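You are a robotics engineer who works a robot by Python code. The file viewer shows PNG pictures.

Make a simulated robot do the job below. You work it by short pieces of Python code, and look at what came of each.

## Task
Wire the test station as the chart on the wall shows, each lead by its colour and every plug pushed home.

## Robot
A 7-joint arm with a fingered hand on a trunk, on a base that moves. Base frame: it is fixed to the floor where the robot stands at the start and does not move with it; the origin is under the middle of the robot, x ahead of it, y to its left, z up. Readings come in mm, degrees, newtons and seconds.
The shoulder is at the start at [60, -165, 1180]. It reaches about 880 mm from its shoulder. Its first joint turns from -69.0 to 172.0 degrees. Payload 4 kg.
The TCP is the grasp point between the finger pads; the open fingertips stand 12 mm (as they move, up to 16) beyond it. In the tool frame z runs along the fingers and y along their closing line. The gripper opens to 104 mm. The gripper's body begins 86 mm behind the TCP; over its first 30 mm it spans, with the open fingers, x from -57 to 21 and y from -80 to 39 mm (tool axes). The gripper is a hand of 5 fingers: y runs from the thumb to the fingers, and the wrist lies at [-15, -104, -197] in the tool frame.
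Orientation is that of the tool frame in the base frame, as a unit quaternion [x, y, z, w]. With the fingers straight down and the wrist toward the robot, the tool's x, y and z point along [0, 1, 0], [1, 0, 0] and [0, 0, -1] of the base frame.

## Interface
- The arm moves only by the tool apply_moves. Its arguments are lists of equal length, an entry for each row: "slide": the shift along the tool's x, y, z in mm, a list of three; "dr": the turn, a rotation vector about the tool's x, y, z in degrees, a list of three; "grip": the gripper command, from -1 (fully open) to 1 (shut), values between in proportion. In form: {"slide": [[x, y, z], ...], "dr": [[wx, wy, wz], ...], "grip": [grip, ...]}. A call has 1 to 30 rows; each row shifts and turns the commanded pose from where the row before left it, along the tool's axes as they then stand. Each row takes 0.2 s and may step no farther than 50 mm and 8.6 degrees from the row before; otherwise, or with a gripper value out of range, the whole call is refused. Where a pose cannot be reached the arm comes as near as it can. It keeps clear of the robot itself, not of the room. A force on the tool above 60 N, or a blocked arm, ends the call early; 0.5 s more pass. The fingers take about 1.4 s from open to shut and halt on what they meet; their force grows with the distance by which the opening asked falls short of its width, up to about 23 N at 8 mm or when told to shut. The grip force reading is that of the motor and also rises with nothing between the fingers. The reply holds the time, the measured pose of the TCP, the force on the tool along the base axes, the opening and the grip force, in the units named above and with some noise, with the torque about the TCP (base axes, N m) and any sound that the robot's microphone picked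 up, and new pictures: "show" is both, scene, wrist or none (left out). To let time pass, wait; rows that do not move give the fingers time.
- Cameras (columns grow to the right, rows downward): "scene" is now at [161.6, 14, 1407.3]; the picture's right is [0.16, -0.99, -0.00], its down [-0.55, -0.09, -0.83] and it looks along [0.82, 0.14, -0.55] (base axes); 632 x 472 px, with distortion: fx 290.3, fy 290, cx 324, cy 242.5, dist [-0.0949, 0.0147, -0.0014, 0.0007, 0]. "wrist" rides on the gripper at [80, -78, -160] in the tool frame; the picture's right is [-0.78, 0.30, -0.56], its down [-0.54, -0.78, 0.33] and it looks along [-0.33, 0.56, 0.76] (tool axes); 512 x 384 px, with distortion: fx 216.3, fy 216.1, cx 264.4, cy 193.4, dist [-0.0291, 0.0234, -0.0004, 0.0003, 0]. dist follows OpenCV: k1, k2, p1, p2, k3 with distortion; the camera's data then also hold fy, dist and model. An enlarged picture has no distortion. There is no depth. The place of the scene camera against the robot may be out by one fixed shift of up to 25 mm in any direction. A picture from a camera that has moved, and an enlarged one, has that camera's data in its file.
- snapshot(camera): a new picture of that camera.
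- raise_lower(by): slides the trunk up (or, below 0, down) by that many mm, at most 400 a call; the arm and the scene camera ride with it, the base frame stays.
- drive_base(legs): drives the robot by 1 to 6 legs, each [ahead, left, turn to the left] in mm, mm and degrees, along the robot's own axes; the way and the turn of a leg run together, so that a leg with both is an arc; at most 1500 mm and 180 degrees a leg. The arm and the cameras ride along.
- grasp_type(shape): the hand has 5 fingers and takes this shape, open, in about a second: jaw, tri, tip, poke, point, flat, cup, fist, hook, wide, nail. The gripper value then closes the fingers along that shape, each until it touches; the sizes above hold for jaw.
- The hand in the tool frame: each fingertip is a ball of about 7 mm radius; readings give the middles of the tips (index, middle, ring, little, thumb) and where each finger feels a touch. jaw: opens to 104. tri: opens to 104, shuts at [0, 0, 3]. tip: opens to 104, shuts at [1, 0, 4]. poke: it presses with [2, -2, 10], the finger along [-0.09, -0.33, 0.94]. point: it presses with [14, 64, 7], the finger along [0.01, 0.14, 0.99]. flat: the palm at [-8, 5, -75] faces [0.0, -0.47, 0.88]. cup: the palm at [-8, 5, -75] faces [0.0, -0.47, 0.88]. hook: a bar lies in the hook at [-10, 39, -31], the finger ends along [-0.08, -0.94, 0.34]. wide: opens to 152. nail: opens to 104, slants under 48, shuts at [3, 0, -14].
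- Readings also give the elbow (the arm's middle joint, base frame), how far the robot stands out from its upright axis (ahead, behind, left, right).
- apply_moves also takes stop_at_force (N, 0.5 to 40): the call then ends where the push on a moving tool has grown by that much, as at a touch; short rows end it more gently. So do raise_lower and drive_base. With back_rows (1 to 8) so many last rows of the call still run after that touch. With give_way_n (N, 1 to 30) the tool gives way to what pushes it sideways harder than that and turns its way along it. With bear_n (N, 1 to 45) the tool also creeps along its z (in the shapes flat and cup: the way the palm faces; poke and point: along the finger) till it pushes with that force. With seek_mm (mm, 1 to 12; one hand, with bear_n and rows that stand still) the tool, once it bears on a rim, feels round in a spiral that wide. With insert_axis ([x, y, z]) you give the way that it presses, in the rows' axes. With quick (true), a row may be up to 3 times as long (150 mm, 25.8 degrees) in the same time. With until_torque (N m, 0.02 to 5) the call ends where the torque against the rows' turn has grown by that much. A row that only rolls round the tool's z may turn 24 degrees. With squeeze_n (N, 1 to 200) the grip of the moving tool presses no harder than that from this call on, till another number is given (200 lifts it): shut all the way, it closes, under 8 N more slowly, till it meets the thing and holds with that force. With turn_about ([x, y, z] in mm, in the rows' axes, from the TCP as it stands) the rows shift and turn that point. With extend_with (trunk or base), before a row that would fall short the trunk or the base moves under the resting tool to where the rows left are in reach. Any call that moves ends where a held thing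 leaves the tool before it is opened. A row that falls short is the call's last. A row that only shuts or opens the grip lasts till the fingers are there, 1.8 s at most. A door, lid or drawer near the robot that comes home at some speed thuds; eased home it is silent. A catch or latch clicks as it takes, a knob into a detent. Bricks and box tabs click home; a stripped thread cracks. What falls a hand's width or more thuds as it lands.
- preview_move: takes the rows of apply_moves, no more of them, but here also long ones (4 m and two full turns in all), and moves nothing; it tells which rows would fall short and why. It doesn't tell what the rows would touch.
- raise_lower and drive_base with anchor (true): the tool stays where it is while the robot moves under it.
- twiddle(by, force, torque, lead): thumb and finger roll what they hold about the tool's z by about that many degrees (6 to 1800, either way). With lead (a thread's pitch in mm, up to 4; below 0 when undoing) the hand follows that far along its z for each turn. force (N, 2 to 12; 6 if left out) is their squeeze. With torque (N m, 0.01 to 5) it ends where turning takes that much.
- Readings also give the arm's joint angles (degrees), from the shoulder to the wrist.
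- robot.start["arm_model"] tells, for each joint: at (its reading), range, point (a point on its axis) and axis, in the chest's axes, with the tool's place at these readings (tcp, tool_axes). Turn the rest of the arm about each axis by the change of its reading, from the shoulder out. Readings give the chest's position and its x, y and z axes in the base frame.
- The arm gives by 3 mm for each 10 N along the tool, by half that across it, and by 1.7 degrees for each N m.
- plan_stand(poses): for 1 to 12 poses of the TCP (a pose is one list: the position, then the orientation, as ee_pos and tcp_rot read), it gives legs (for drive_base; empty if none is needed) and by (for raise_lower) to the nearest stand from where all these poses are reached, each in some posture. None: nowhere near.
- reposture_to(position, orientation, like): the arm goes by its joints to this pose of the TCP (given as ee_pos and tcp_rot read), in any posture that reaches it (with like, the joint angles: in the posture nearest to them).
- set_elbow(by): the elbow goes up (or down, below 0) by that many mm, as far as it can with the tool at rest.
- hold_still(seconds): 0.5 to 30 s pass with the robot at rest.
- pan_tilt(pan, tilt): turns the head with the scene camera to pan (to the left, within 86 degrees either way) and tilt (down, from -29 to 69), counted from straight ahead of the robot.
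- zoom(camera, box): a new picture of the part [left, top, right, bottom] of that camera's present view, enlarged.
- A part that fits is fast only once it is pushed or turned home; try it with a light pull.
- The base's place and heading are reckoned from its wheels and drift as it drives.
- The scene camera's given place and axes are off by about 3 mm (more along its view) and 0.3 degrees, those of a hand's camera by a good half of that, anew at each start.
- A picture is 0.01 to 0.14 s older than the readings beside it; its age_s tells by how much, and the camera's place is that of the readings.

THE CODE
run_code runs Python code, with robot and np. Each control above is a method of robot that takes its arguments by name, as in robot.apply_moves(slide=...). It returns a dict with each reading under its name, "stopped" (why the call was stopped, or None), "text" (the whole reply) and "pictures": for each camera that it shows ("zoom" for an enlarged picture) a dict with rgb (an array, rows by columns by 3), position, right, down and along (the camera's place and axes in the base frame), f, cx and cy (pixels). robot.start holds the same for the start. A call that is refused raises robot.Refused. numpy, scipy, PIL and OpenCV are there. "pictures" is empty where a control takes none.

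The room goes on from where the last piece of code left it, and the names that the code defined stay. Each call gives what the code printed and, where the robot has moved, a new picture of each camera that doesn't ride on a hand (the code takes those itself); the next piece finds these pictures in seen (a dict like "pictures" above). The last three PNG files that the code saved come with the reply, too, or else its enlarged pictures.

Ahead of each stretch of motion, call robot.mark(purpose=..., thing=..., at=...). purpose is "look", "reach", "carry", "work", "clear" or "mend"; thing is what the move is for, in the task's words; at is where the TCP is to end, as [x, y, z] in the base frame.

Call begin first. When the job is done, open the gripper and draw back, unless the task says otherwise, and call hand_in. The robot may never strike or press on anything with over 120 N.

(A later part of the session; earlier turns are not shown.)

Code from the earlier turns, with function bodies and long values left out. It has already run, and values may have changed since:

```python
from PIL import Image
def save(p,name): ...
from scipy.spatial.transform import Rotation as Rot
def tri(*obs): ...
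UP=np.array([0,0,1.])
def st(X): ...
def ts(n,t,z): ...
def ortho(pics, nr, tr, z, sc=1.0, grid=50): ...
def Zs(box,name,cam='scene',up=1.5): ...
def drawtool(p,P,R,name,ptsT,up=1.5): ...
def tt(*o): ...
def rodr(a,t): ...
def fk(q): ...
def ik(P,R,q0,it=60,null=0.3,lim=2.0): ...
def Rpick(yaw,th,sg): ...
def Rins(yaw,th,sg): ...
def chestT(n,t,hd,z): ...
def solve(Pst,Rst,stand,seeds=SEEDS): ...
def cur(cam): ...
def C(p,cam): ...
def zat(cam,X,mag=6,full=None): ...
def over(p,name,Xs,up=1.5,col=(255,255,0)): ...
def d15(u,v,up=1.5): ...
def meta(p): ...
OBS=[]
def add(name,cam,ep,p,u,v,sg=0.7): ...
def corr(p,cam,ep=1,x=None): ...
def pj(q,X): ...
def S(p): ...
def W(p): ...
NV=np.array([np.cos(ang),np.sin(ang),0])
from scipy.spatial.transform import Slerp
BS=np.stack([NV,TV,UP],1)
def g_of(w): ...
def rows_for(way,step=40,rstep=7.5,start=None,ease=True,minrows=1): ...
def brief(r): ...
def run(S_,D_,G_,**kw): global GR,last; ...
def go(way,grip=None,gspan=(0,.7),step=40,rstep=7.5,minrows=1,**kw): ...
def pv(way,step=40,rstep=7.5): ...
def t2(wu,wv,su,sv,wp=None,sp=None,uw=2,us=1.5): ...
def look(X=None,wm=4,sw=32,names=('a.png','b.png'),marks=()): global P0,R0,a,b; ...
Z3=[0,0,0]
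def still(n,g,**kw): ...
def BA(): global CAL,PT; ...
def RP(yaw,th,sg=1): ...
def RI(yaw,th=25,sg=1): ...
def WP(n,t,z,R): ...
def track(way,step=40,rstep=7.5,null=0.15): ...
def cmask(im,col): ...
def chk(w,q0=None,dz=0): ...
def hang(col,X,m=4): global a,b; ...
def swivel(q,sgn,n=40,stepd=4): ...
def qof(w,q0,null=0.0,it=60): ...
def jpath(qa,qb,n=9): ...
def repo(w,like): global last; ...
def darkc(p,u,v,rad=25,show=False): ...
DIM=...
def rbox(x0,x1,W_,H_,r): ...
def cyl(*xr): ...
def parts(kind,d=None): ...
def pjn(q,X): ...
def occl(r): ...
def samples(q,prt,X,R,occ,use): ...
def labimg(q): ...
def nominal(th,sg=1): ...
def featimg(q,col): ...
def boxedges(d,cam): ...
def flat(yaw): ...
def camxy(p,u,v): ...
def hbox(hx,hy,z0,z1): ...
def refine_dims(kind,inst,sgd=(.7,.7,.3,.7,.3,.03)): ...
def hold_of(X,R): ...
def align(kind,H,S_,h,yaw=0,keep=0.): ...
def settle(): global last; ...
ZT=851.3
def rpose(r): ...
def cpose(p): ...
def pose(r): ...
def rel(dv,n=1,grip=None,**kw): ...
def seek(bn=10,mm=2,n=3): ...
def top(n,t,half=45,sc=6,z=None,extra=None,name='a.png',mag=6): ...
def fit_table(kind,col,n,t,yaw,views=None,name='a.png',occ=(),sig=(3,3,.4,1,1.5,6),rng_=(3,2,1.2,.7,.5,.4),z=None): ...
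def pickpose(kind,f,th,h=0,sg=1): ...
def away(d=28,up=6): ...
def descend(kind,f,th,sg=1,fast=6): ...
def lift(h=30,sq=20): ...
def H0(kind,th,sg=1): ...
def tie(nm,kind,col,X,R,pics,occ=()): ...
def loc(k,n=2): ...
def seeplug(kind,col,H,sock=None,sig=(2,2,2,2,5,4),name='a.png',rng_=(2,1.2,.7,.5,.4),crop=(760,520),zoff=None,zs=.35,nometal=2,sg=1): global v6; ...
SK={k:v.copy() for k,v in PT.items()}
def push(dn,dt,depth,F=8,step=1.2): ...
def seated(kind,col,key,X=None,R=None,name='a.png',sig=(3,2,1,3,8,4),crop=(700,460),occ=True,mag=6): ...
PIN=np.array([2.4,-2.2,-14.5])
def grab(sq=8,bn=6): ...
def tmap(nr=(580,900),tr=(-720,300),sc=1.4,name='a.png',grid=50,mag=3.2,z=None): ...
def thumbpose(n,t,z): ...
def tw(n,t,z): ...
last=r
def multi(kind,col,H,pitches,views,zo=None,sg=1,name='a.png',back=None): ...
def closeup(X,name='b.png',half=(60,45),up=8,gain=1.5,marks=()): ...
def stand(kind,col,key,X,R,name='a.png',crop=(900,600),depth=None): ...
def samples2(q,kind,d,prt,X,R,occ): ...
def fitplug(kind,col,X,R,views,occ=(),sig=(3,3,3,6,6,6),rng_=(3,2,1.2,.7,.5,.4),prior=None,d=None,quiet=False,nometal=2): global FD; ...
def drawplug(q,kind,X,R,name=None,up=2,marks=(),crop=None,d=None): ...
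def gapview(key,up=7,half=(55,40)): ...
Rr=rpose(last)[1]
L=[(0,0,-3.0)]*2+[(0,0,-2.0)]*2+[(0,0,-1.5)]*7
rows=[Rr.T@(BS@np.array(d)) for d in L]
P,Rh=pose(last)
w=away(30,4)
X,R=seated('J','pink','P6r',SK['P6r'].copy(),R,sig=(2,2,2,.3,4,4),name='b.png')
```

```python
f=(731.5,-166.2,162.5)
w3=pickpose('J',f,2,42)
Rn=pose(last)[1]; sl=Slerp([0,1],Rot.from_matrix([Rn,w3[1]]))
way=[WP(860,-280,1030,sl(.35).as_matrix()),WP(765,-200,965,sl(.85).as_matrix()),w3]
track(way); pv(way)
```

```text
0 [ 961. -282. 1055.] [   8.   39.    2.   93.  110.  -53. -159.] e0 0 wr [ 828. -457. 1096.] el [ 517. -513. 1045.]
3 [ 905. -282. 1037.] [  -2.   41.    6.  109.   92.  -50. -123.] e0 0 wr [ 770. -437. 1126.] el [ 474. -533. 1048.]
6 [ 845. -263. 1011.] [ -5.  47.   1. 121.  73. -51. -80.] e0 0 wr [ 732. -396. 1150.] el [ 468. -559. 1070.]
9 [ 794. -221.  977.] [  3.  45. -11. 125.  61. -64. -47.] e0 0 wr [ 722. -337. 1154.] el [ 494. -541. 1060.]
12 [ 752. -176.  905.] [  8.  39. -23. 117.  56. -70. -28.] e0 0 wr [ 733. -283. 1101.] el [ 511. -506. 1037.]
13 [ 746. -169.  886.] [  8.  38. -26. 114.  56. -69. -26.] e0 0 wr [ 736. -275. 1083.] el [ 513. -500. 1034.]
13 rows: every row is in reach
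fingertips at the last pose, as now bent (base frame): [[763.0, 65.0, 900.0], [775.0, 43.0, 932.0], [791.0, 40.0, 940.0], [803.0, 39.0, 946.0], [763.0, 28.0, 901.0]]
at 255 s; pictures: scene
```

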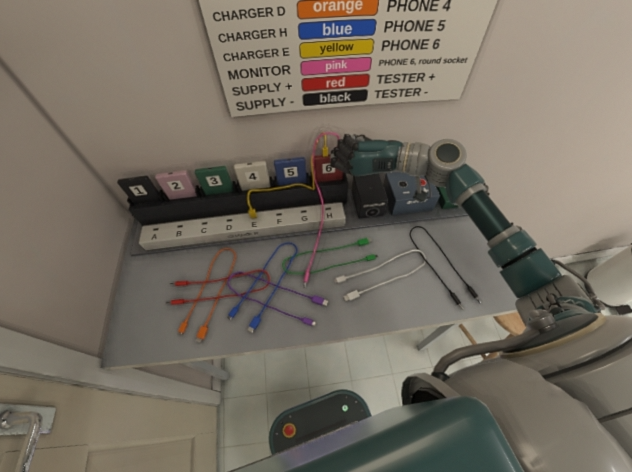

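```python
robot.mark(purpose='reach',thing='second plug of the pink lead',at=pickpose('J',f,2,0)[0].tolist())
r=go(way,grip=g_of(20))
def fit_free(kind,col,X0,R0_,views=('scene','wrist'),occ=(),sig=(3,3,3,.3,8,6),name='a.png'):
    c=X0-R0_[:,0]*8
    vs=[C(zat(cam,c,6),cam) for cam in views]
    X,R=fitplug(kind,col,X0,R0_,vs,occ,sig=sig,rng_=(4,3,2,1.2,.7,.5,.4))
    Image.fromarray(np.hstack([drawplug(q,kind,X,R,up=2.5 if q['rgb'].shape[1]>600 else 1.6,crop=(440,440) if q['rgb'].shape[1]>600 else (600,440)) for q in vs])).save(name)
    A=BS.T@R; yw=np.degrees(np.arctan2(A[1,0],A[0,0]))%360; print(col,kind,st(X),'yaw %.1f pitch %.1f roll %.1f'%(yw,np.degrees(np.arcsin(A[2,0])),np.degrees(A[2,1])))
    return X,R
R0_=flat(162.5)@Rot.from_euler('y',12,degrees=True).as_matrix()
Xj,Rj=fit_free('J','pink',ts(730,-166,ZT+5),R0_,occ=occl(last))
```

```text
t 258.5 tcp [ 747.  -168.2  885.4] F [ 0.3 -0.1  0.1] w 21.6 ff 0.2 q [17, 48, -40, 115, 59, -58, -18] stopped None
   | joints allow a turn about the tool's z of: [140.0, -190.0]
   rows 13 err [ 0.6  0.3 -0.6] [0.1 0.1 0.1]
fit d [-1.1 -0.7 -3.3  0.   1.2 -2.2] n 246 med 0.32 px
pink J [ 731.9 -165.9  853.3] yaw 160.2 pitch -13.2 roll -0.5
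at 259 s; pictures: scene, a.png
```

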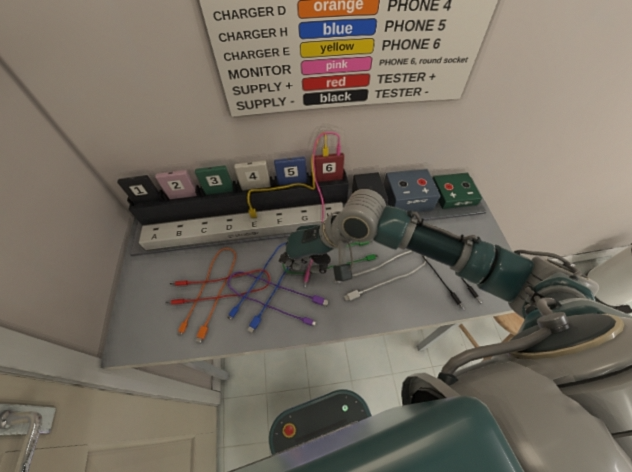

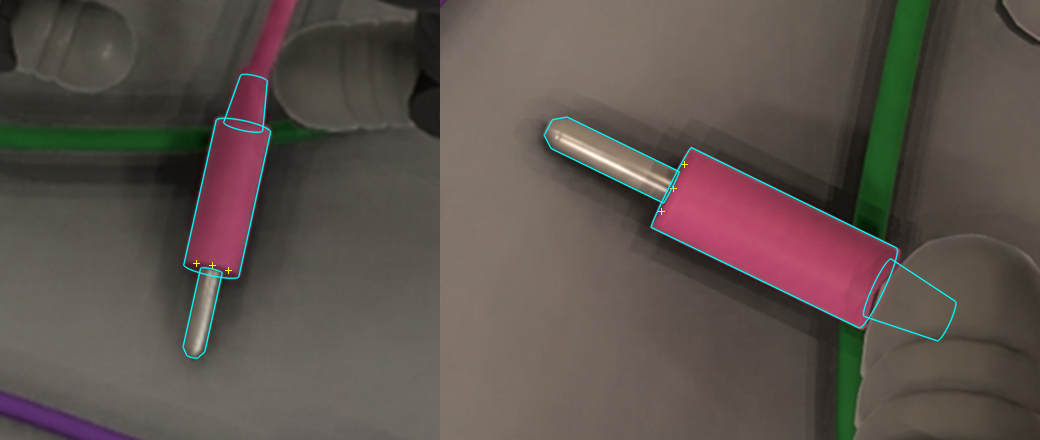

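```python
Xj2,Rj2=fit_free('J','pink',ts(*st(Xj)[:2],856.2),Rj,views=('wrist',),occ=occl(last),sig=(3,3,.3,.3,2,4))
Xj3,Rj3=fit_free('J','pink',ts(*st(Xj)[:2],856.2),Rj,views=('scene',),occ=occl(last),sig=(3,3,.3,.3,2,4),name='b.png')
```

```text
fit d [ 0.8  1.1 -0.1 -0.  -0.7  0.2] n 111 med 0.15 px
pink J [ 730.8 -166.7  855.9] yaw 160.5 pitch -12.5 roll -0.4
fit d [ 0.9  0.3 -0.   0.   2.  -0.3] n 134 med 0.37 px
pink J [ 731.  -165.9  856. ] yaw 159.9 pitch -15.2 roll -0.5
at 259 s; pictures: a.png, b.png
```

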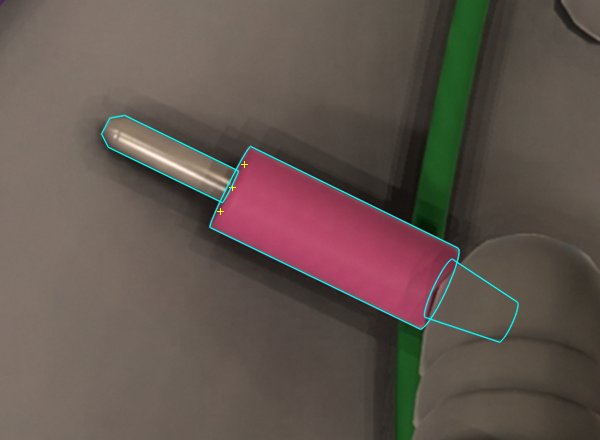

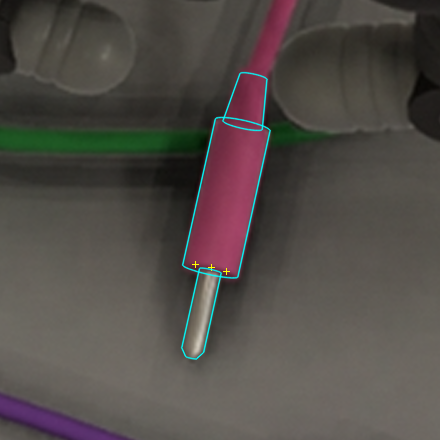

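```python
yw=160.3; a_=np.array([np.cos(np.radians(yw)),np.sin(np.radians(yw))]); f=(730.8+2*a_[0],-166.5+2*a_[1],yw)
descend('J',f,2)
grab(5,3)
print(last['touch'] if 'touch' in last else '')
closeup(ts(741,-170,858),'a.png',half=(110,80),up=4)
```

```text
t 259.5 tcp [ 744.7 -168.2  849.5] F [-0.4 -0.5  0. ] w 21.6 ff 0.0 q [14, 46, -42, 111, 56, -54, -18] stopped None
   | joints allow a turn about the tool's z of: [140.0, -190.0]
   rows 3 err [ 1.   0.6 -0.5] [ 0.3 -0.2  0.4]
t 261.4 tcp [ 742.9 -168.9  843.1] F [ 0.2  0.3 -1.1] w 20.6 ff 0.0 q [14, 46, -42, 111, 55, -54, -18] stopped stopped in row 6: the force on the tool changed by as much as was asked; the commanded pose now lies on the row's line, as far along as the tool got
   | joints allow a turn about the tool's z of: [140.0, -190.0]
   | stopped in row 6: the force on the tool changed by as much as was asked; the commanded pose now lies on the row's line, as far along as the tool got
   rows 6 err [-0.8 -0.1  3.1] [-0.3 -0.  -0.1]
pin [ 740.4 -170.2  857.7]
t 263.3 tcp [ 743.1 -169.   843.1] F [1.  1.4 2.5] w 3.5 ff 5.2 q [14, 46, -42, 111, 55, -53, -18] stopped None
   | mean force: [0.52, 0.93, 2.56]
   | touch: [[4.2, 4.2, -12.5], -, -, -, [2.7, -6.6, -12.3]]
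   | joints allow a turn about the tool's z of: [140.0, -190.0]
[[4.0, 7.0, -13.8], [-9.0, -2.7, -54.1], [-24.6, -7.0, -61.4], [-35.5, -8.7, -67.2], [2.0, -11.3, -14.1]]
[[4.2, 4.2, -12.5], None, None, None, [2.7, -6.6, -12.3]]
at 263 s; pictures: scene, a.png
```

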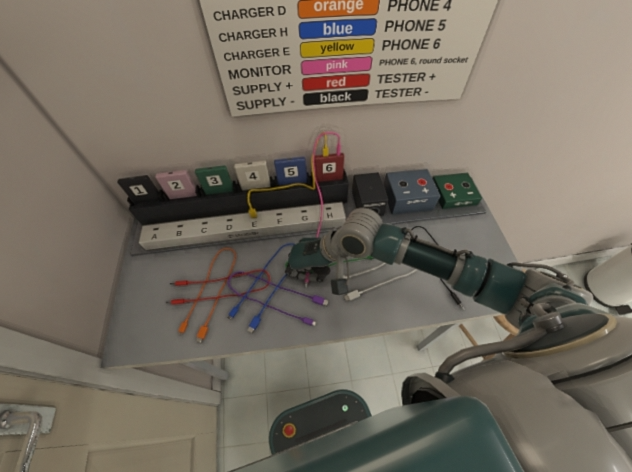

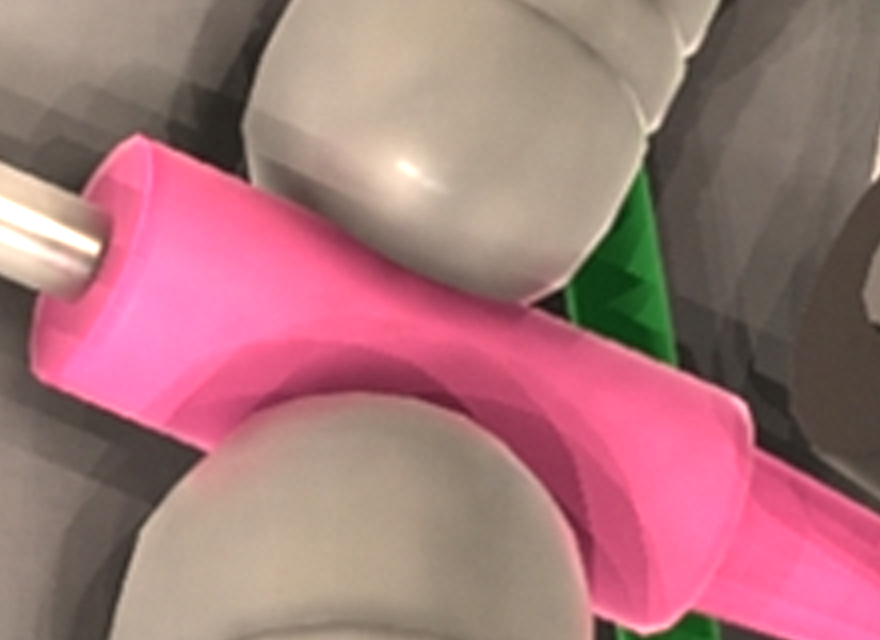

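```python
robot.mark(purpose='carry',thing='second plug of the pink lead to MONITOR',at=(SK['M']+UP*25).tolist())
r=lift(24,6)
H=H0('J',14); H=(PIN+[0,0,1.5]+H[1][:,0]*11,H[1])
H=seeplug('J','pink',H,zoff=1.5,sig=(2,2,2,.3,8,6))
def carryway(kind,H,key,yaw,h,mids):
    wf=align(kind,H,SK[key],h,yaw) if kind in 'AC' else alignr(kind,H,SK[key],h,yaw)
    Rn=pose(last)[1]; sl=Slerp([0,1],Rot.from_matrix([Rn,wf[1]]))
    return [WP(n,t,z,sl(u).as_matrix()) for n,t,z,u in mids]+[wf]
def alignr(kind,H,S_,h,yaw=0):
    """round plug: hand heading yaw, plug axis straight down"""
    Xt,Rt=H; ax=Rt[:,0]; z=np.array([0,0,1.])-ax*ax[2]; z/=np.linalg.norm(z)
    A=np.stack([ax,z,np.cross(ax,z)],1); hd=ts(np.cos(np.radians(yaw)),np.sin(np.radians(yaw)),0)
    B=np.stack([-UP,hd,np.cross(-UP,hd)],1); Rh=B@A.T; tipT=Xt+ax*DIM[kind]['l']; return (S_+UP*h-Rh@tipT,Rh)
way=carryway('J',H,'M',15,45,[(770,-220,950,.25),(850,-320,1005,.75)])
track(way); pv(way)
```

```text
t 264.3 tcp [ 743.5 -169.4  867.4] F [ 0.5 -0.1 -0.7] w 2.9 ff 6.0 q [15, 47, -41, 114, 56, -56, -16] stopped None
   | touch: [[2.9, 2.1, -13.8], -, -, -, [1.6, -6.2, -12.5]]
   | joints allow a turn about the tool's z of: [140.0, -190.0]
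   rows 3 err [ 0.4 -0.4  0.3] [-0.2  0.1 -0.1]
fit d [ 0.7 -2.5 -0.7 -0.   3.5 -2. ] n 85 med 0.31 px
in tool [ 13.9  -4.7 -10.8] pitch 10.5 back 12.0 | tip [ 716.2 -164.9  876.7] axis n,t deg [-54.   17.4] yaw -17.7 
0 [ 744. -169.  867.] [ 15.  47. -41. 113.  57. -56. -16.] e0 0 wr [ 729. -274. 1064.] el [ 542. -534. 1074.]
3 [ 775. -215.  935.] [ 12.  61. -36. 124.  54. -45. -23.] e0 0 wr [ 707. -323. 1118.] el [ 527. -588. 1132.]
6 [ 816. -273.  982.] [  3.  77. -31. 125.  51. -18. -35.] e0 0 wr [ 696. -392. 1128.] el [ 504. -633. 1217.]
9 [ 874. -322. 1000.] [ 10.  83. -44. 113.  39.  11. -41.] e0 0 wr [ 723. -458. 1093.] el [ 508. -639. 1248.]
12 [ 946. -353.  996.] [ 20.  73. -51.  91.  19.  31. -37.] e0 0 wr [ 788. -504. 1043.] el [ 532. -618. 1199.]
12 rows: every row is in reach
fingertips at the last pose, as now bent (base frame): [[992.0, -75.0, 993.0], [961.0, -105.0, 1014.0], [959.0, -110.0, 1030.0], [957.0, -113.0, 1043.0], [1000.0, -92.0, 995.0]]
at 264 s; pictures: scene, a.png
```

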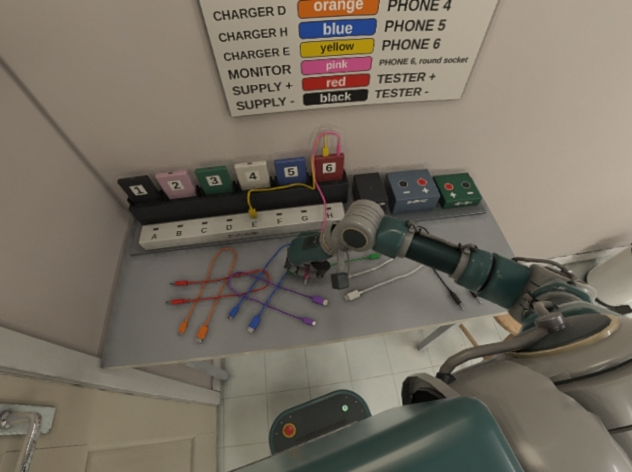

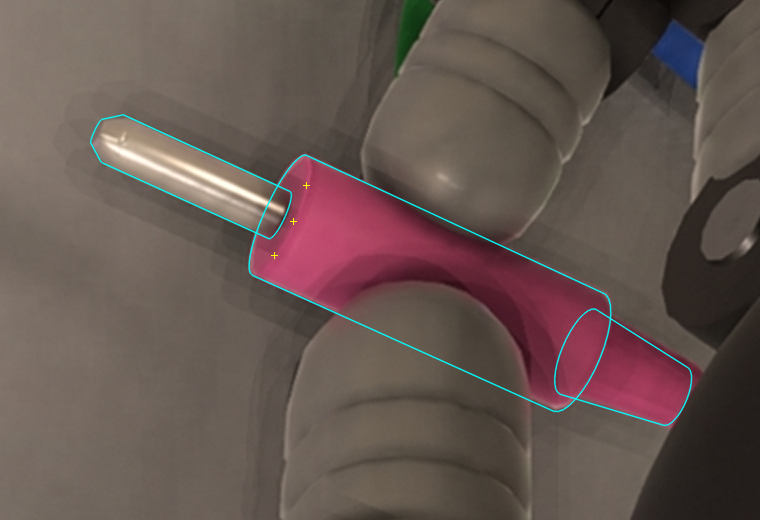

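```python
def seeplug2(kind,col,H,sock=None,ymid=None,ys=.3,views=('wrist',),sig=(2,2,3,.3,8,6),name='a.png',nometal=0,crop=(600,440)):
    P0,R0=pose(last); X,R=P0+R0@H[0],R0@H[1]
    vs=[C(zat(cam,X-R[:,0]*3,6),cam) for cam in views]
    tc=[t for t in last['touch'] if t is not None]
    ym=np.mean([t[1] for t in tc]) if ymid is None else ymid; xm=np.mean([t[0] for t in tc])
    def pr(X,R):
        x=R0.T@(X-P0); a=R0.T@R[:,0]; p=x+a*(xm-x[0])/a[0]; return np.array([(p[1]-ym)/(ys*.3)])
    X,R=fitplug(kind,col,X,R,vs,occl(last),sig=sig,rng_=(3,2,1.2,.7,.5,.4),prior=pr if ys else None,nometal=nometal)
    Image.fromarray(np.hstack([drawplug(q,kind,X,R,up=2.5 if q['rgb'].shape[1]>600 else 1.6,crop=(440,440) if q['rgb'].shape[1]>600 else crop,marks=[] if sock is None else [sock]) for q in vs])).save(name)
    H=(R0.T@(X-P0),R0.T@R); A=(BS.T@R)*57.3; tip=X+R[:,0]*DIM[kind]['l']; p=H[0]+H[1][:,0]*(xm-H[0][0])/H[1][0,0]
    print('in tool',H[0],'at pinch',p,'axis',np.round(H[1][:,0]*57.3,1),'tip in tool',H[0]+H[1][:,0]*DIM[kind]['l'],'| tip',st(tip),'axis n,t deg',A[:2,0], '' if sock is None else ('tip-socket',st(tip-sock)))
    return H
Ha=seeplug2('J','pink',H)
Hb=seeplug2('J','pink',H,views=('scene','wrist'),ys=0,name='b.png')
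Hc=seeplug2('J','pink',H,ys=0,name='c.png',sig=(5,5,8,.3,8,6))
```

```text
fit d [-1.1  2.1  4.3 -0.   1.  -0.8] n 85 med 0.25 px
in tool [12.1 -2.6 -6.8] at pinch [ 2.2 -2.1 -8.4] axis [56.5 -2.8  9.4] tip in tool [25.8 -3.3 -4.5] | tip [ 718.3 -163.7  872.8] axis n,t deg [-54.3  16.7] 
fit d [-0.9  1.8  3.8 -0.   0.6 -0.5] n 163 med 0.40 px
in tool [12.4 -2.9 -7.3] at pinch [ 2.2 -2.4 -9. ] axis [56.4 -2.5  9.8] tip in tool [26.  -3.5 -4.9] | tip [ 718.  -163.8  873.2] axis n,t deg [-54.2  16.9] 
fit d [-0.5  0.9  1.9 -0.   0.5 -0.4] n 84 med 0.25 px
in tool [13.1 -3.8 -9. ] at pinch [  2.2  -3.3 -10.9] axis [56.4 -2.4  9.9] tip in tool [26.8 -4.3 -6.6] | tip [ 717.1 -164.4  875. ] axis n,t deg [-54.2  17. ]
at 264 s; pictures: a.png, b.png, c.png
```

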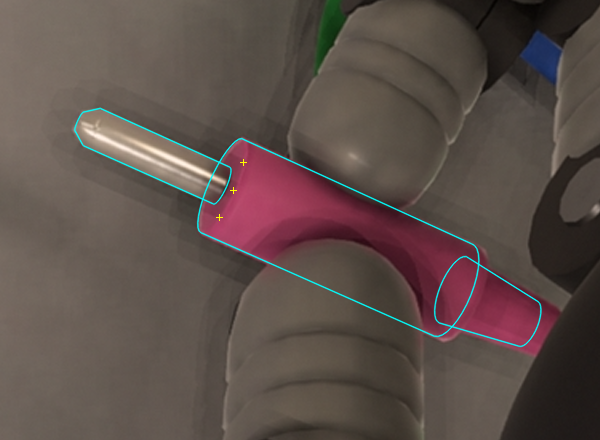

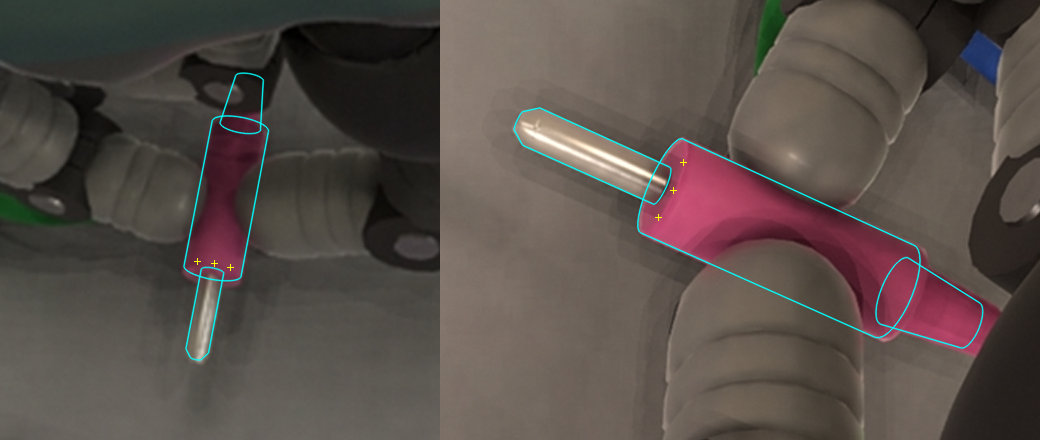

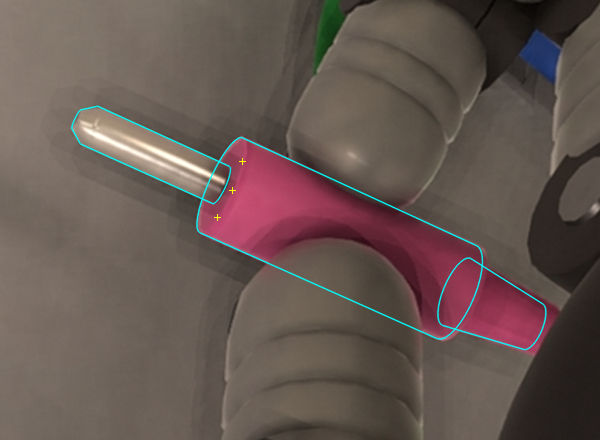

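```python
H=Hc
print([ (j['range']) for j in robot.start['arm_model']['joints']] if 'joints' in robot.start['arm_model'] else robot.start['arm_model'])
for yaw in (15,30,40):
    print('yaw',yaw)
    way=carryway('J',H,'M',yaw,45,[(780,-220,945,.25),(860,-320,1005,.75)])
    track(way)
```

```text
{'at': [89.4, 49.13, -45.47, 114.06, -107.15, 111.72, -127.9], 'range': [[-66.0, 170.0], [-23.0, 147.0], [-147.0, 147.0], [2.0, 144.0], [-164.0, 164.0], [-115.0, 115.0], [-172.0, 172.0]], 'point': [[57.2, -91.7, 0.3], [57.2, -161.7, 0.5], [123.9, -238.8, 0.2], [290.6, -409.4, 13.3], [330.6, -344.0, 84.1], [380.8, -183.9, 222.6], [414.0, -184.1, 178.8]], 'axis': [[0.0, -1.0, 0.0028], [-0.0081, -0.0028, -1.0], [0.6543, -0.7562, -0.0032], [-0.5245, -0.4569, 0.7184], [0.2307, 0.736, 0.6364], [-0.6284, 0.6121, -0.4801], [0.6048, -0.0037, -0.7963]], 'slides': [False, False, False, False, False, False, False], 'tcp': [486.0, -169.8, 25.7], 'tool_axes': [[0.0, 1.0, -0.0046], [1.0, 0.0, 0.0038], [0.0038, -0.0046, -1.0]]}
yaw 15
0 [ 744. -169.  867.] [ 15.  47. -41. 113.  57. -56. -16.] e0 0 wr [ 729. -274. 1064.] el [ 542. -534. 1074.]
3 [ 785. -215.  930.] [ 13.  60. -37. 122.  55. -45. -25.] e0 0 wr [ 716. -323. 1113.] el [ 530. -584. 1128.]
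6 [ 829. -272.  980.] [  6.  75. -33. 123.  55. -19. -39.] e0 0 wr [ 708. -391. 1125.] el [ 509. -629. 1207.]
9 [ 883. -322. 1000.] [ 25.  83. -59. 111.  44.  13. -45.] e0 0 wr [ 731. -459. 1091.] el [ 518. -636. 1252.]
12 [ 944. -354.  996.] [ 28.  75. -62.  91.  28.  33. -44.] e0 0 wr [ 786. -505. 1040.] el [ 540. -619. 1212.]
yaw 30
0 [ 744. -169.  867.] [ 15.  47. -41. 113.  57. -56. -16.] e0 0 wr [ 729. -274. 1064.] el [ 542. -534. 1074.]
3 [ 781. -211.  926.] [ 14.  60. -37. 120.  61. -43. -31.] e0 0 wr [ 723. -328. 1107.] el [ 531. -584. 1128.]
6 [ 822. -261.  973.] [ 10.  75. -36. 119.  85. -20. -68.] e0 0 wr [ 724. -399. 1120.] el [ 515. -626. 1205.]
9 [ 867. -309. 1000.] [ -12.   58.    0.  108.  117.  -37. -129.] e0 0 wr [ 749. -471. 1100.] el [ 457. -602. 1122.]
12 [ 931. -346.  998.] [   5.   33.   16.   83.  109.  -72. -158.] e0 0 wr [ 814. -530. 1050.] el [ 497. -493. 1023.]
13 [ 943. -352.  996.] [   9.   30.   19.   78.  107.  -78. -163.] e0 0 wr [ 828. -539. 1040.] el [ 515. -474. 1018.]
yaw 40
0 [ 744. -169.  867.] [ 15.  47. -41. 113.  57. -56. -16.] e0 0 wr [ 729. -274. 1064.] el [ 542. -534. 1074.]
3 [ 781. -210.  926.] [ 14.  60. -37. 119.  66. -42. -36.] e0 0 wr [ 727. -333. 1105.] el [ 531. -586. 1130.]
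6 [ 821. -260.  973.] [  6.  72. -30. 116. 103. -24. -88.] e0 0 wr [ 736. -410. 1115.] el [ 510. -624. 1192.]
9 [ 866. -307. 1000.] [  -7.   52.    3.  102.  117.  -52. -133.] e0 0 wr [ 770. -485. 1096.] el [ 464. -579. 1092.]
12 [ 929. -345.  998.] [  12.   34.   14.   74.  111.  -85. -162.] e0 0 wr [ 845. -546. 1049.] el [ 530. -490. 1033.]
13 [ 941. -350.  996.] [  16.   32.   16.   68.  108.  -90. -168.] e0 0 wr [ 861. -555. 1040.] el [ 550. -477. 1034.]
at 264 s; pictures: none, as the robot has not moved
```

```python
wf=alignr('J',H,SK['M'],45,27)
way=[WP(785,-200,945,RI(10,68)),WP(865,-285,1005,RI(30,28)),wf]
track(way); pv(way)
```

```text
0 [ 744. -169.  867.] [ 15.  47. -41. 113.  57. -56. -16.] e0 0 wr [ 729. -274. 1064.] el [ 542. -534. 1074.]
3 [ 767. -181.  903.] [ 20.  53. -43. 116.  63. -53. -35.] e0 0 wr [ 737. -288. 1097.] el [ 556. -553. 1102.]
6 [ 801. -203.  943.] [ 23.  60. -42. 117.  74. -46. -62.] e0 0 wr [ 749. -324. 1123.] el [ 556. -579. 1139.]
9 [ 842. -242.  988.] [  13.   69.  -32.  114.  103.  -32. -108.] e0 0 wr [ 759. -396. 1126.] el [ 526. -611. 1175.]
12 [ 904. -307. 1000.] [  -1.   46.    2.   95.  115.  -56. -151.] e0 0 wr [ 795. -486. 1078.] el [ 481. -552. 1065.]
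14 [ 943. -352.  996.] [   7.   32.   17.   81.  109.  -73. -163.] e0 0 wr [ 819. -533. 1040.] el [ 503. -483. 1019.]
14 rows: every row is in reach
fingertips at the last pose, as now bent (base frame): [[989.0, -79.0, 993.0], [965.0, -115.0, 1013.0], [964.0, -120.0, 1029.0], [963.0, -123.0, 1042.0], [1001.0, -94.0, 994.0]]
at 264 s; pictures: scene
```

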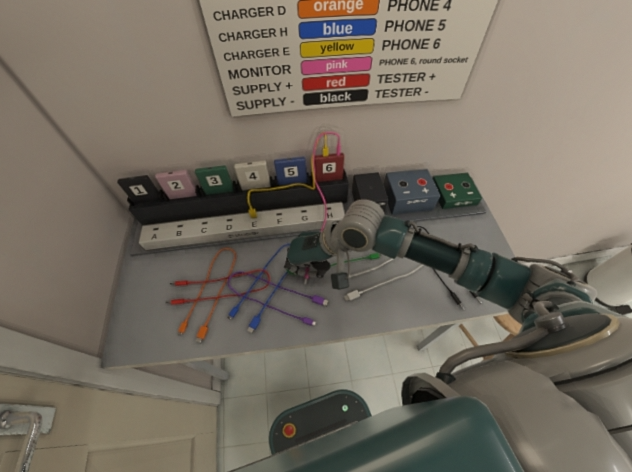

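```python
r=go(way)
H=seeplug2('J','pink',H,SK['M'],ys=0,sig=(2,2,1.5,.3,8,6))
q=W(zat('wrist',SK['M'],6)); over(q,'b.png',[SK['M']],up=2); print(pj(q,SK['M']), q['rgb'].shape)
save(cur('wrist'),'c.png')
```

```text
t 267.6 tcp [ 939.6 -353.3  992.8] F [-0.3 -0.1  0.1] w 2.9 ff 6.3 q [3, 42, 5, 81, 125, -62, -169] stopped None
   | touch: [[2.9, 1.7, -13.4], -, -, -, [1.7, -6.4, -13.2]]
   | joints allow a turn about the tool's z of: [190.0, -30.0]
   rows 14 err [-3.4 -1.1 -3.2] [ 0.3  0.1 -0. ]
fit d [ 0.1 -0.9 -1.4  0.   6.4 -3.3] n 77 med 0.25 px
in tool [ 13.4  -4.6 -10.4] at pinch [  2.3  -3.5 -11.1] axis [56.9 -5.7  3.5] tip in tool [27.2 -6.  -9.5] | tip [ 929.2 -363.9  967.3] axis n,t deg [-4.2 -5.6] ('tip-socket', array([-5.3, -3.8, 41.7]))
[257.1 191.9] (384, 512, 3)
at 268 s; pictures: scene, a.png, b.png, c.png
```

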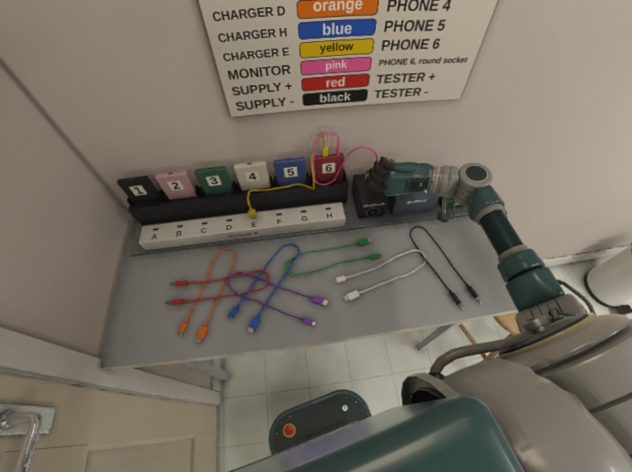

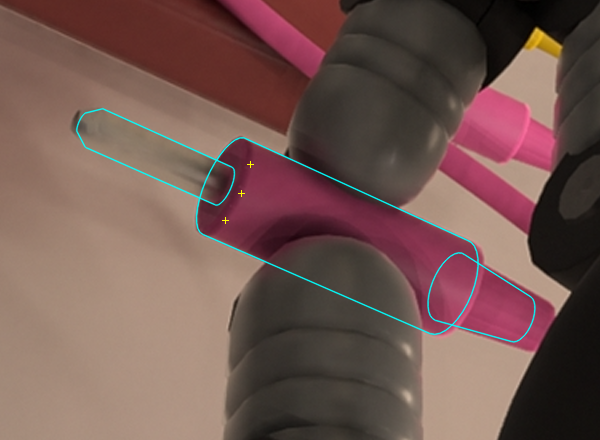

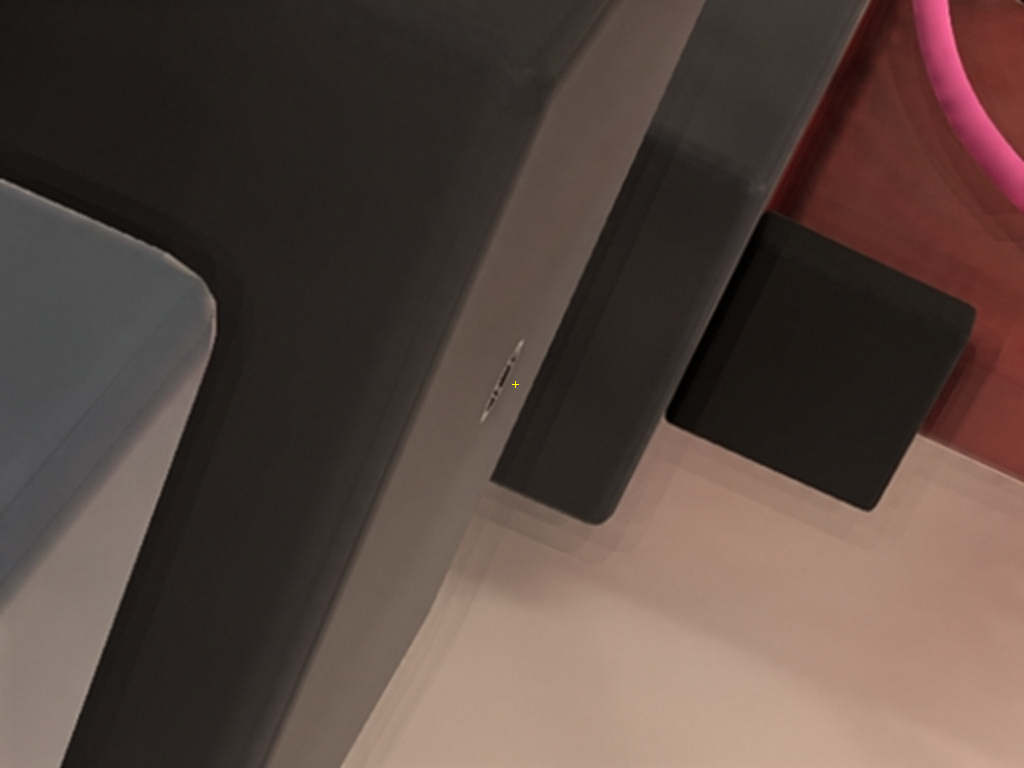

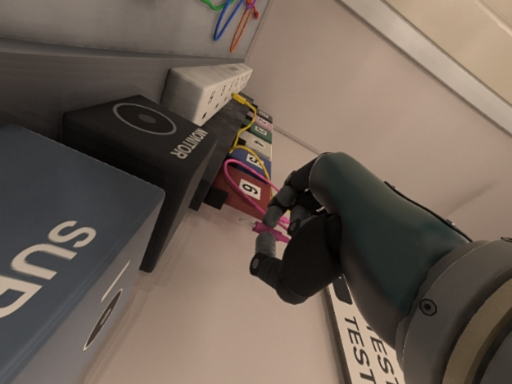

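```python
H=Hc
closeup(SK['M'],'a.png',half=(40,30),up=12,gain=1.8,marks=[SK['M']])
p=zat('scene',SK['M'],6); save(p,'b.png')
```

```text
at 268 s; pictures: a.png, b.png
```

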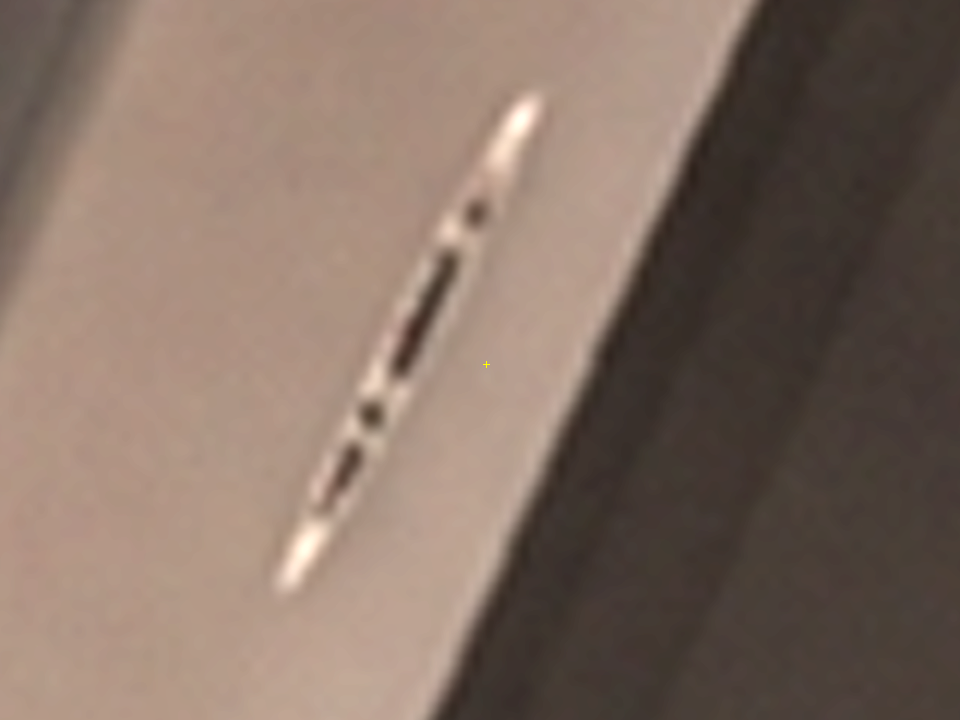

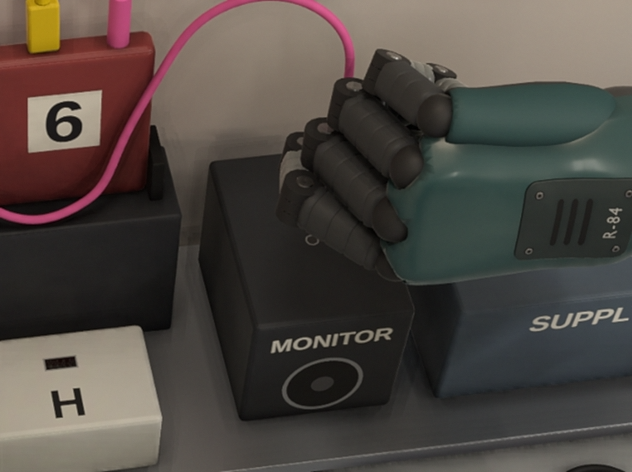

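```python
q=W(zat('wrist',SK['M'],6)); u0,v0=pj(q,SK['M']); uv=(u0-6.3,v0-1.8)
obs=[(C(o[3],o[1]),o[4],o[5]) for o in OBS if o[0]=='M']; print([(o[1],o[2]) for o in OBS if o[0]=='M'])
Xm,e=tri(*obs,(q,*uv)); print(st(Xm),e)
sc=[(C(o[3],o[1]),o[4],o[5]) for o in OBS if o[0]=='M' and o[1]=='scene']
for s_ in sc: print(st(tri(s_,(q,*uv))[0]))
wr=[(C(o[3],o[1]),o[4],o[5]) for o in OBS if o[0]=='M' and o[1]=='wrist']
for s_ in wr: print('w',st(s_[0]['position']),st(tri(s_,(q,*uv))[0]),tri(s_,(q,*uv))[1])
```

```text
[('scene', 0), ('wrist', 0), ('scene', 1), ('wrist', 1)]
[ 936.9 -356.5  923.4] [0.6, 4.8, 4.4, 0.6, 1.2]
[ 937.  -356.5  923.7]
[ 934.7 -360.3  924.9]
w [ 367.8 -205.7 1360.3] [ 939.2 -352.7  922.9] [1.7, 1.7]
w [ 628.  -701.8 1178.4] [ 935.7 -358.8  924.7] [0.0, 0.0]
at 268 s; pictures: 1056_zoom.png
```

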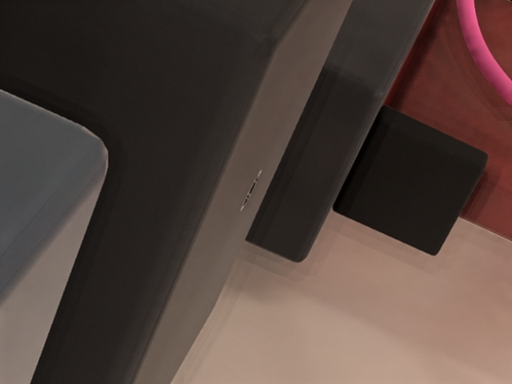

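```python
SK['M']=ts(935.1,-359.7,924.8)
w=alignr('J',H,SK['M'],3.5,22); pv([w])
r=go([w],step=12)
def tipnow(kind,H,key):
    P,R=pose(last); tip=P+R@(H[0]+H[1][:,0]*DIM[kind]['l']); d=st(tip-SK[key]); print('tip-socket',d,'axis',(BS.T@R@H[1][:,0])[:2]*57.3); return d
tipnow('J',H,'M')
P0,R0=pose(last); q=W(zat('wrist',SK['M']+UP*12,6)); drawplug(q,'J',P0+R0@H[0],R0@H[1],'a.png',crop=(900,600),marks=[SK['M']]);
```

```text
1 rows: every row is in reach
fingertips at the last pose, as now bent (base frame): [[992.0, -76.0, 954.0], [966.0, -109.0, 974.0], [965.0, -115.0, 991.0], [964.0, -118.0, 1003.0], [1003.0, -92.0, 955.0]]
t 268.9 tcp [ 946.4 -351.3  954.5] F [-0.  -0.1  0.7] w 2.9 ff 5.7 q [2, 38, 5, 79, 122, -58, -172] stopped None
   | touch: [[3.2, 2.5, -13.2], -, -, -, [2.1, -6.3, -13.1]]
   | joints allow a turn about the tool's z of: [200.0, -20.0]
   rows 4 err [2.2 1.3 0.8] [-0.1 -0.2  0.1]
tip-socket [2.2 1.2 4.3] axis [ 0.1 -0.1]
at 269 s; pictures: scene, a.png
```

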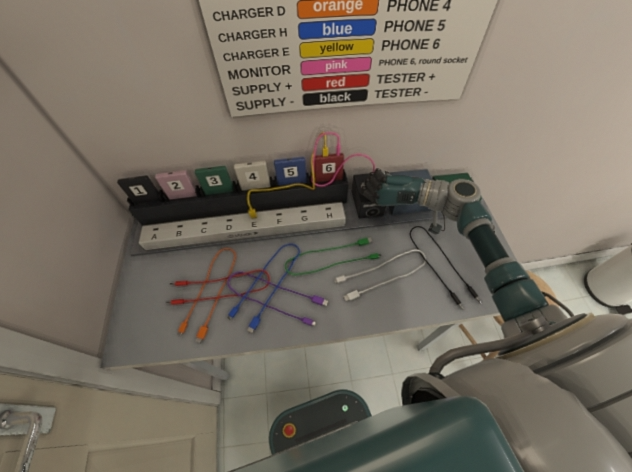

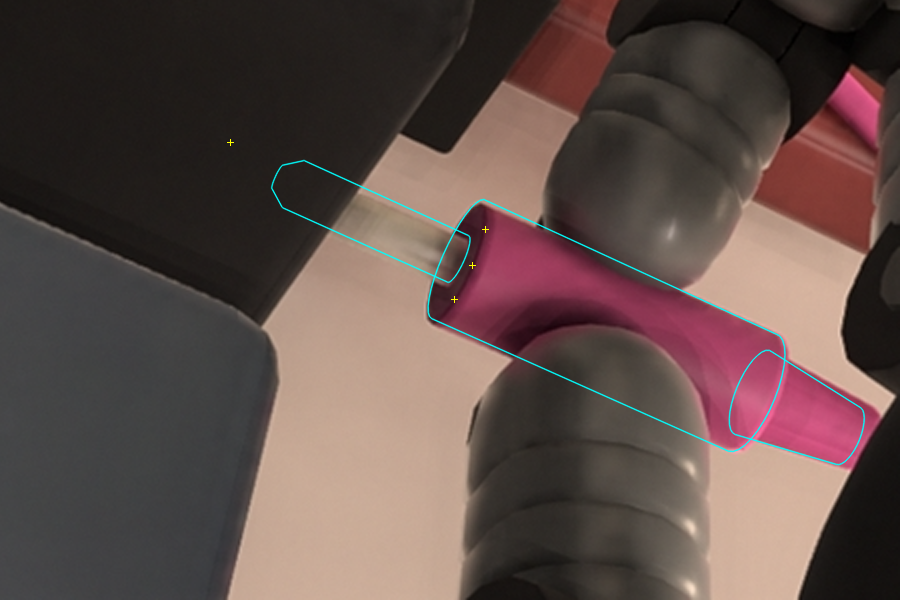

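```python
last=robot.set_elbow(by=45); brief(last)
d=tipnow('J',H,'M')
```

```text
t 269.3 tcp [ 946.4 -351.2  954.6] F [ 0.2 -0.5  0. ] w 2.9 ff 6.2 q [2, 38, 5, 79, 122, -58, -172] stopped None
   | touch: [[3.1, 1.8, -13.1], -, -, -, [2.5, -5.3, -12.4]]
   | out of reach, approached as far as the arm can: row 1
tip-socket [2.2 1.2 4.4] axis [ 0.1 -0.1]
at 269 s; pictures: scene
```

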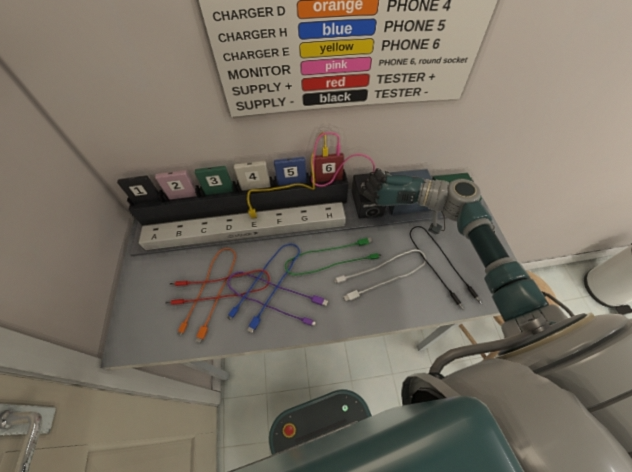

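```python
P,R_=pose(last)
pv([(P-UP*30-NV*2,R_)],step=2)
track([(P-UP*30-NV*2,R_)],step=5)
print(last['elbow'])
```

```text
16 rows: every row is in reach
fingertips at the last pose, as now bent (base frame): [[990.0, -76.0, 924.0], [963.0, -109.0, 944.0], [962.0, -115.0, 961.0], [961.0, -118.0, 974.0], [1001.0, -92.0, 925.0]]
0 [ 946. -351.  955.] [   4.   30.   14.   78.  111.  -65. -168.] e0 0 wr [ 808. -521.  999.] el [ 490. -481. 1013.]
3 [ 946. -351.  941.] [   7.   22.   23.   76.   99.  -74. -168.] e0 0 wr [ 807. -521.  986.] el [ 498. -436.  994.]
6 [ 945. -351.  927.] [  11.   15.   32.   74.   90.  -82. -170.] e1 0 wr [ 806. -521.  973.] el [ 510. -398.  985.]
7 [ 944. -351.  925.] [  11.   15.   32.   74.   90.  -81. -170.] e1 0 wr [ 805. -520.  972.] el [ 509. -398.  985.]
[613.6, -356.8, 1032.9]
at 269 s; pictures: scene
```

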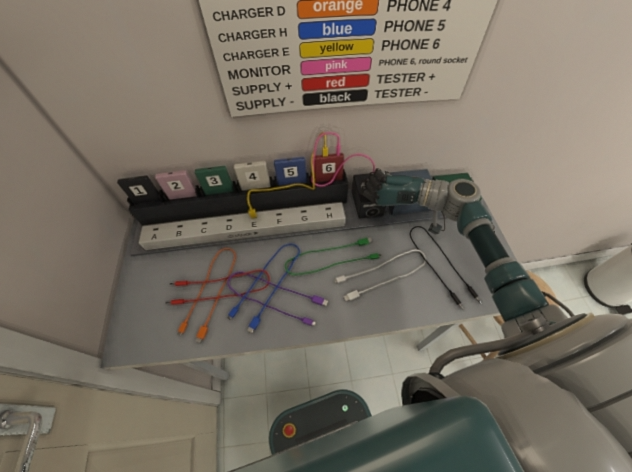

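```python
c=np.array(last['chest position']); Rc=np.array(last['chest axes']).T
for yaw in (0,8,15,22,30,38):
    for h in (3,-15):
        w=alignr('J',H,SK['M'],h,yaw); q_=np.array(last['joint angles'],float)
        q_,e,er=ik(Rc.T@(w[0]-c),Rc.T@w[1],q_,it=60,null=0.0); ps=fk(q_)[2]@Rc.T+c
        print(yaw,h,q_.round(0),'e%.1f %.1f'%(e,er),'el',st(ps[3]).round(0))
```

```text
0 3 [  -8.   34.    5.   94.  112.  -27. -162.] e0.0 0.0 el [ 437. -508. 1021.]
0 -15 [  -7.   31.    6.   91.  114.  -29. -166.] e0.0 0.0 el [ 437. -495. 1012.]
8 3 [  -5.   35.    6.   89.  117.  -39. -167.] e0.0 0.0 el [ 451. -510. 1024.]
8 -15 [  -4.   33.    7.   86.  117.  -41. -170.] e0.0 0.0 el [ 452. -499. 1016.]
15 3 [  -2.   36.    6.   84.  120.  -49. -170.] e0.0 0.0 el [ 467. -514. 1029.]
15 -15 [  -0.   30.   12.   81.  113.  -55. -170.] e0.0 0.0 el [ 468. -482. 1009.]
22 3 [   3.   33.   10.   78.  116.  -62. -170.] e0.0 0.0 el [ 486. -496. 1021.]
22 -15 [   6.   25.   19.   75.  104.  -71. -170.] e0.0 0.0 el [ 493. -453. 1000.]
30 3 [  10.   27.   19.   71.  105.  -80. -170.] e0.0 0.0 el [ 518. -461. 1011.]
30 -15 [  15.   18.   32.   69.   90.  -90. -170.] e3.5 0.8 el [ 534. -409.  997.]
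38 3 [  19.   21.   31.   65.   90.  -99. -170.] e4.8 1.0 el [ 559. -419. 1011.]
38 -15 [  15.   24.   23.   63.   98.  -93. -170.] e19.9 5.4 el [ 541. -437. 1010.]
at 269 s; pictures: none, as the robot has not moved
```

```python
w=alignr('J',H,SK['M'],3.0,6)
r=go([w],step=8,rstep=4)
d=tipnow('J',H,'M')
P0,R0=pose(last); q=W(zat('wrist',SK['M']+UP*12,6)); drawplug(q,'J',P0+R0@H[0],R0@H[1],'a.png',crop=(900,600),marks=[SK['M']]);
```

```text
t 270.6 tcp [ 948.2 -355.5  953.4] F [-0.4 -0.7  0.5] w 2.9 ff 6.0 q [-6, 32, 9, 91, 112, -38, -163] stopped None
   | touch: [[2.4, 1.9, -13.9], -, -, -, [1.2, -5.7, -13.2]]
   | joints allow a turn about the tool's z of: [120.0, -240.0]
   rows 5 err [ 2.4 -0.1  0.2] [-0.   0.3 -0. ]
tip-socket [ 2.2 -0.1  3.3] axis [-0.3  0. ]
at 271 s; pictures: scene, a.png
```

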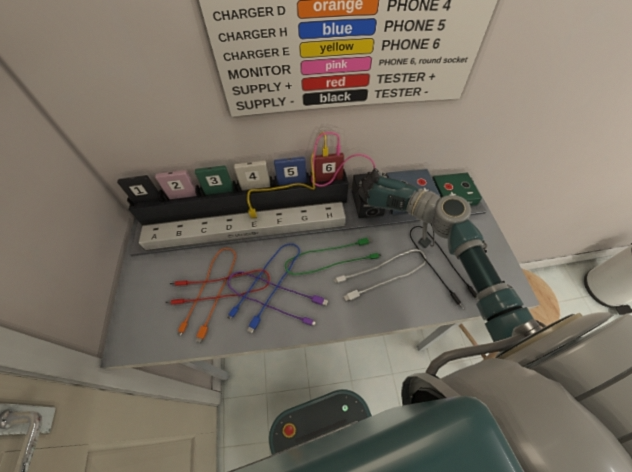

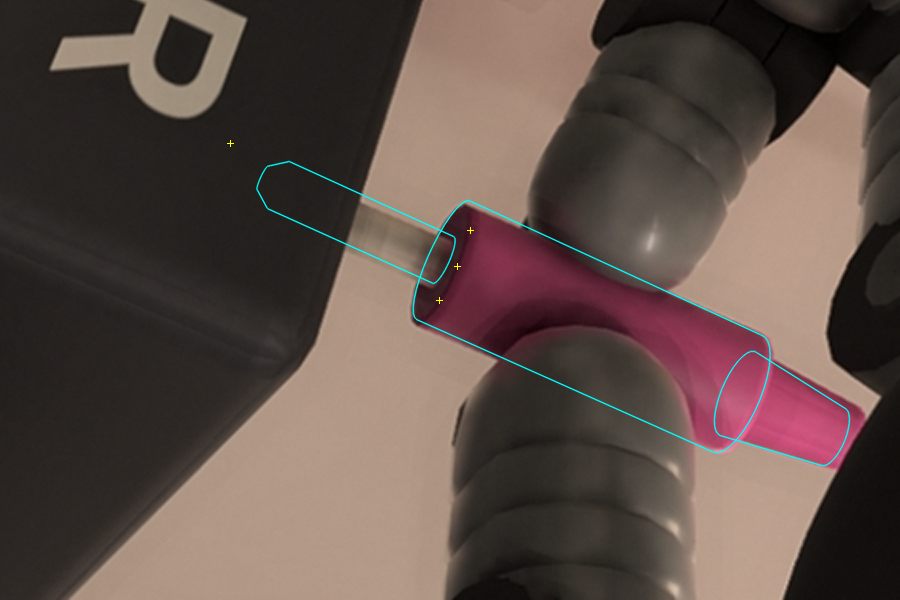

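```python
robot.mark(purpose='work',thing='pink plug into MONITOR socket',at=(pose(last)[0]-UP*16).tolist())
r=rel((-2.2,0.2,-1.5),2)
d=tipnow('J',H,'M')
```

```text
t 271.1 tcp [ 944.4 -354.2  951.8] F [ 0.2 -0.1 -0.1] w 2.9 ff 6.3 q [-6, 32, 9, 92, 112, -38, -163] stopped None
   | touch: [[3.4, 2.3, -13.4], -, -, -, [2.1, -5.6, -12.9]]
   | joints allow a turn about the tool's z of: [120.0, -240.0]
tip-socket [-1.6  1.2  1.7] axis [-0.3  0.1]
at 271 s; pictures: scene
```

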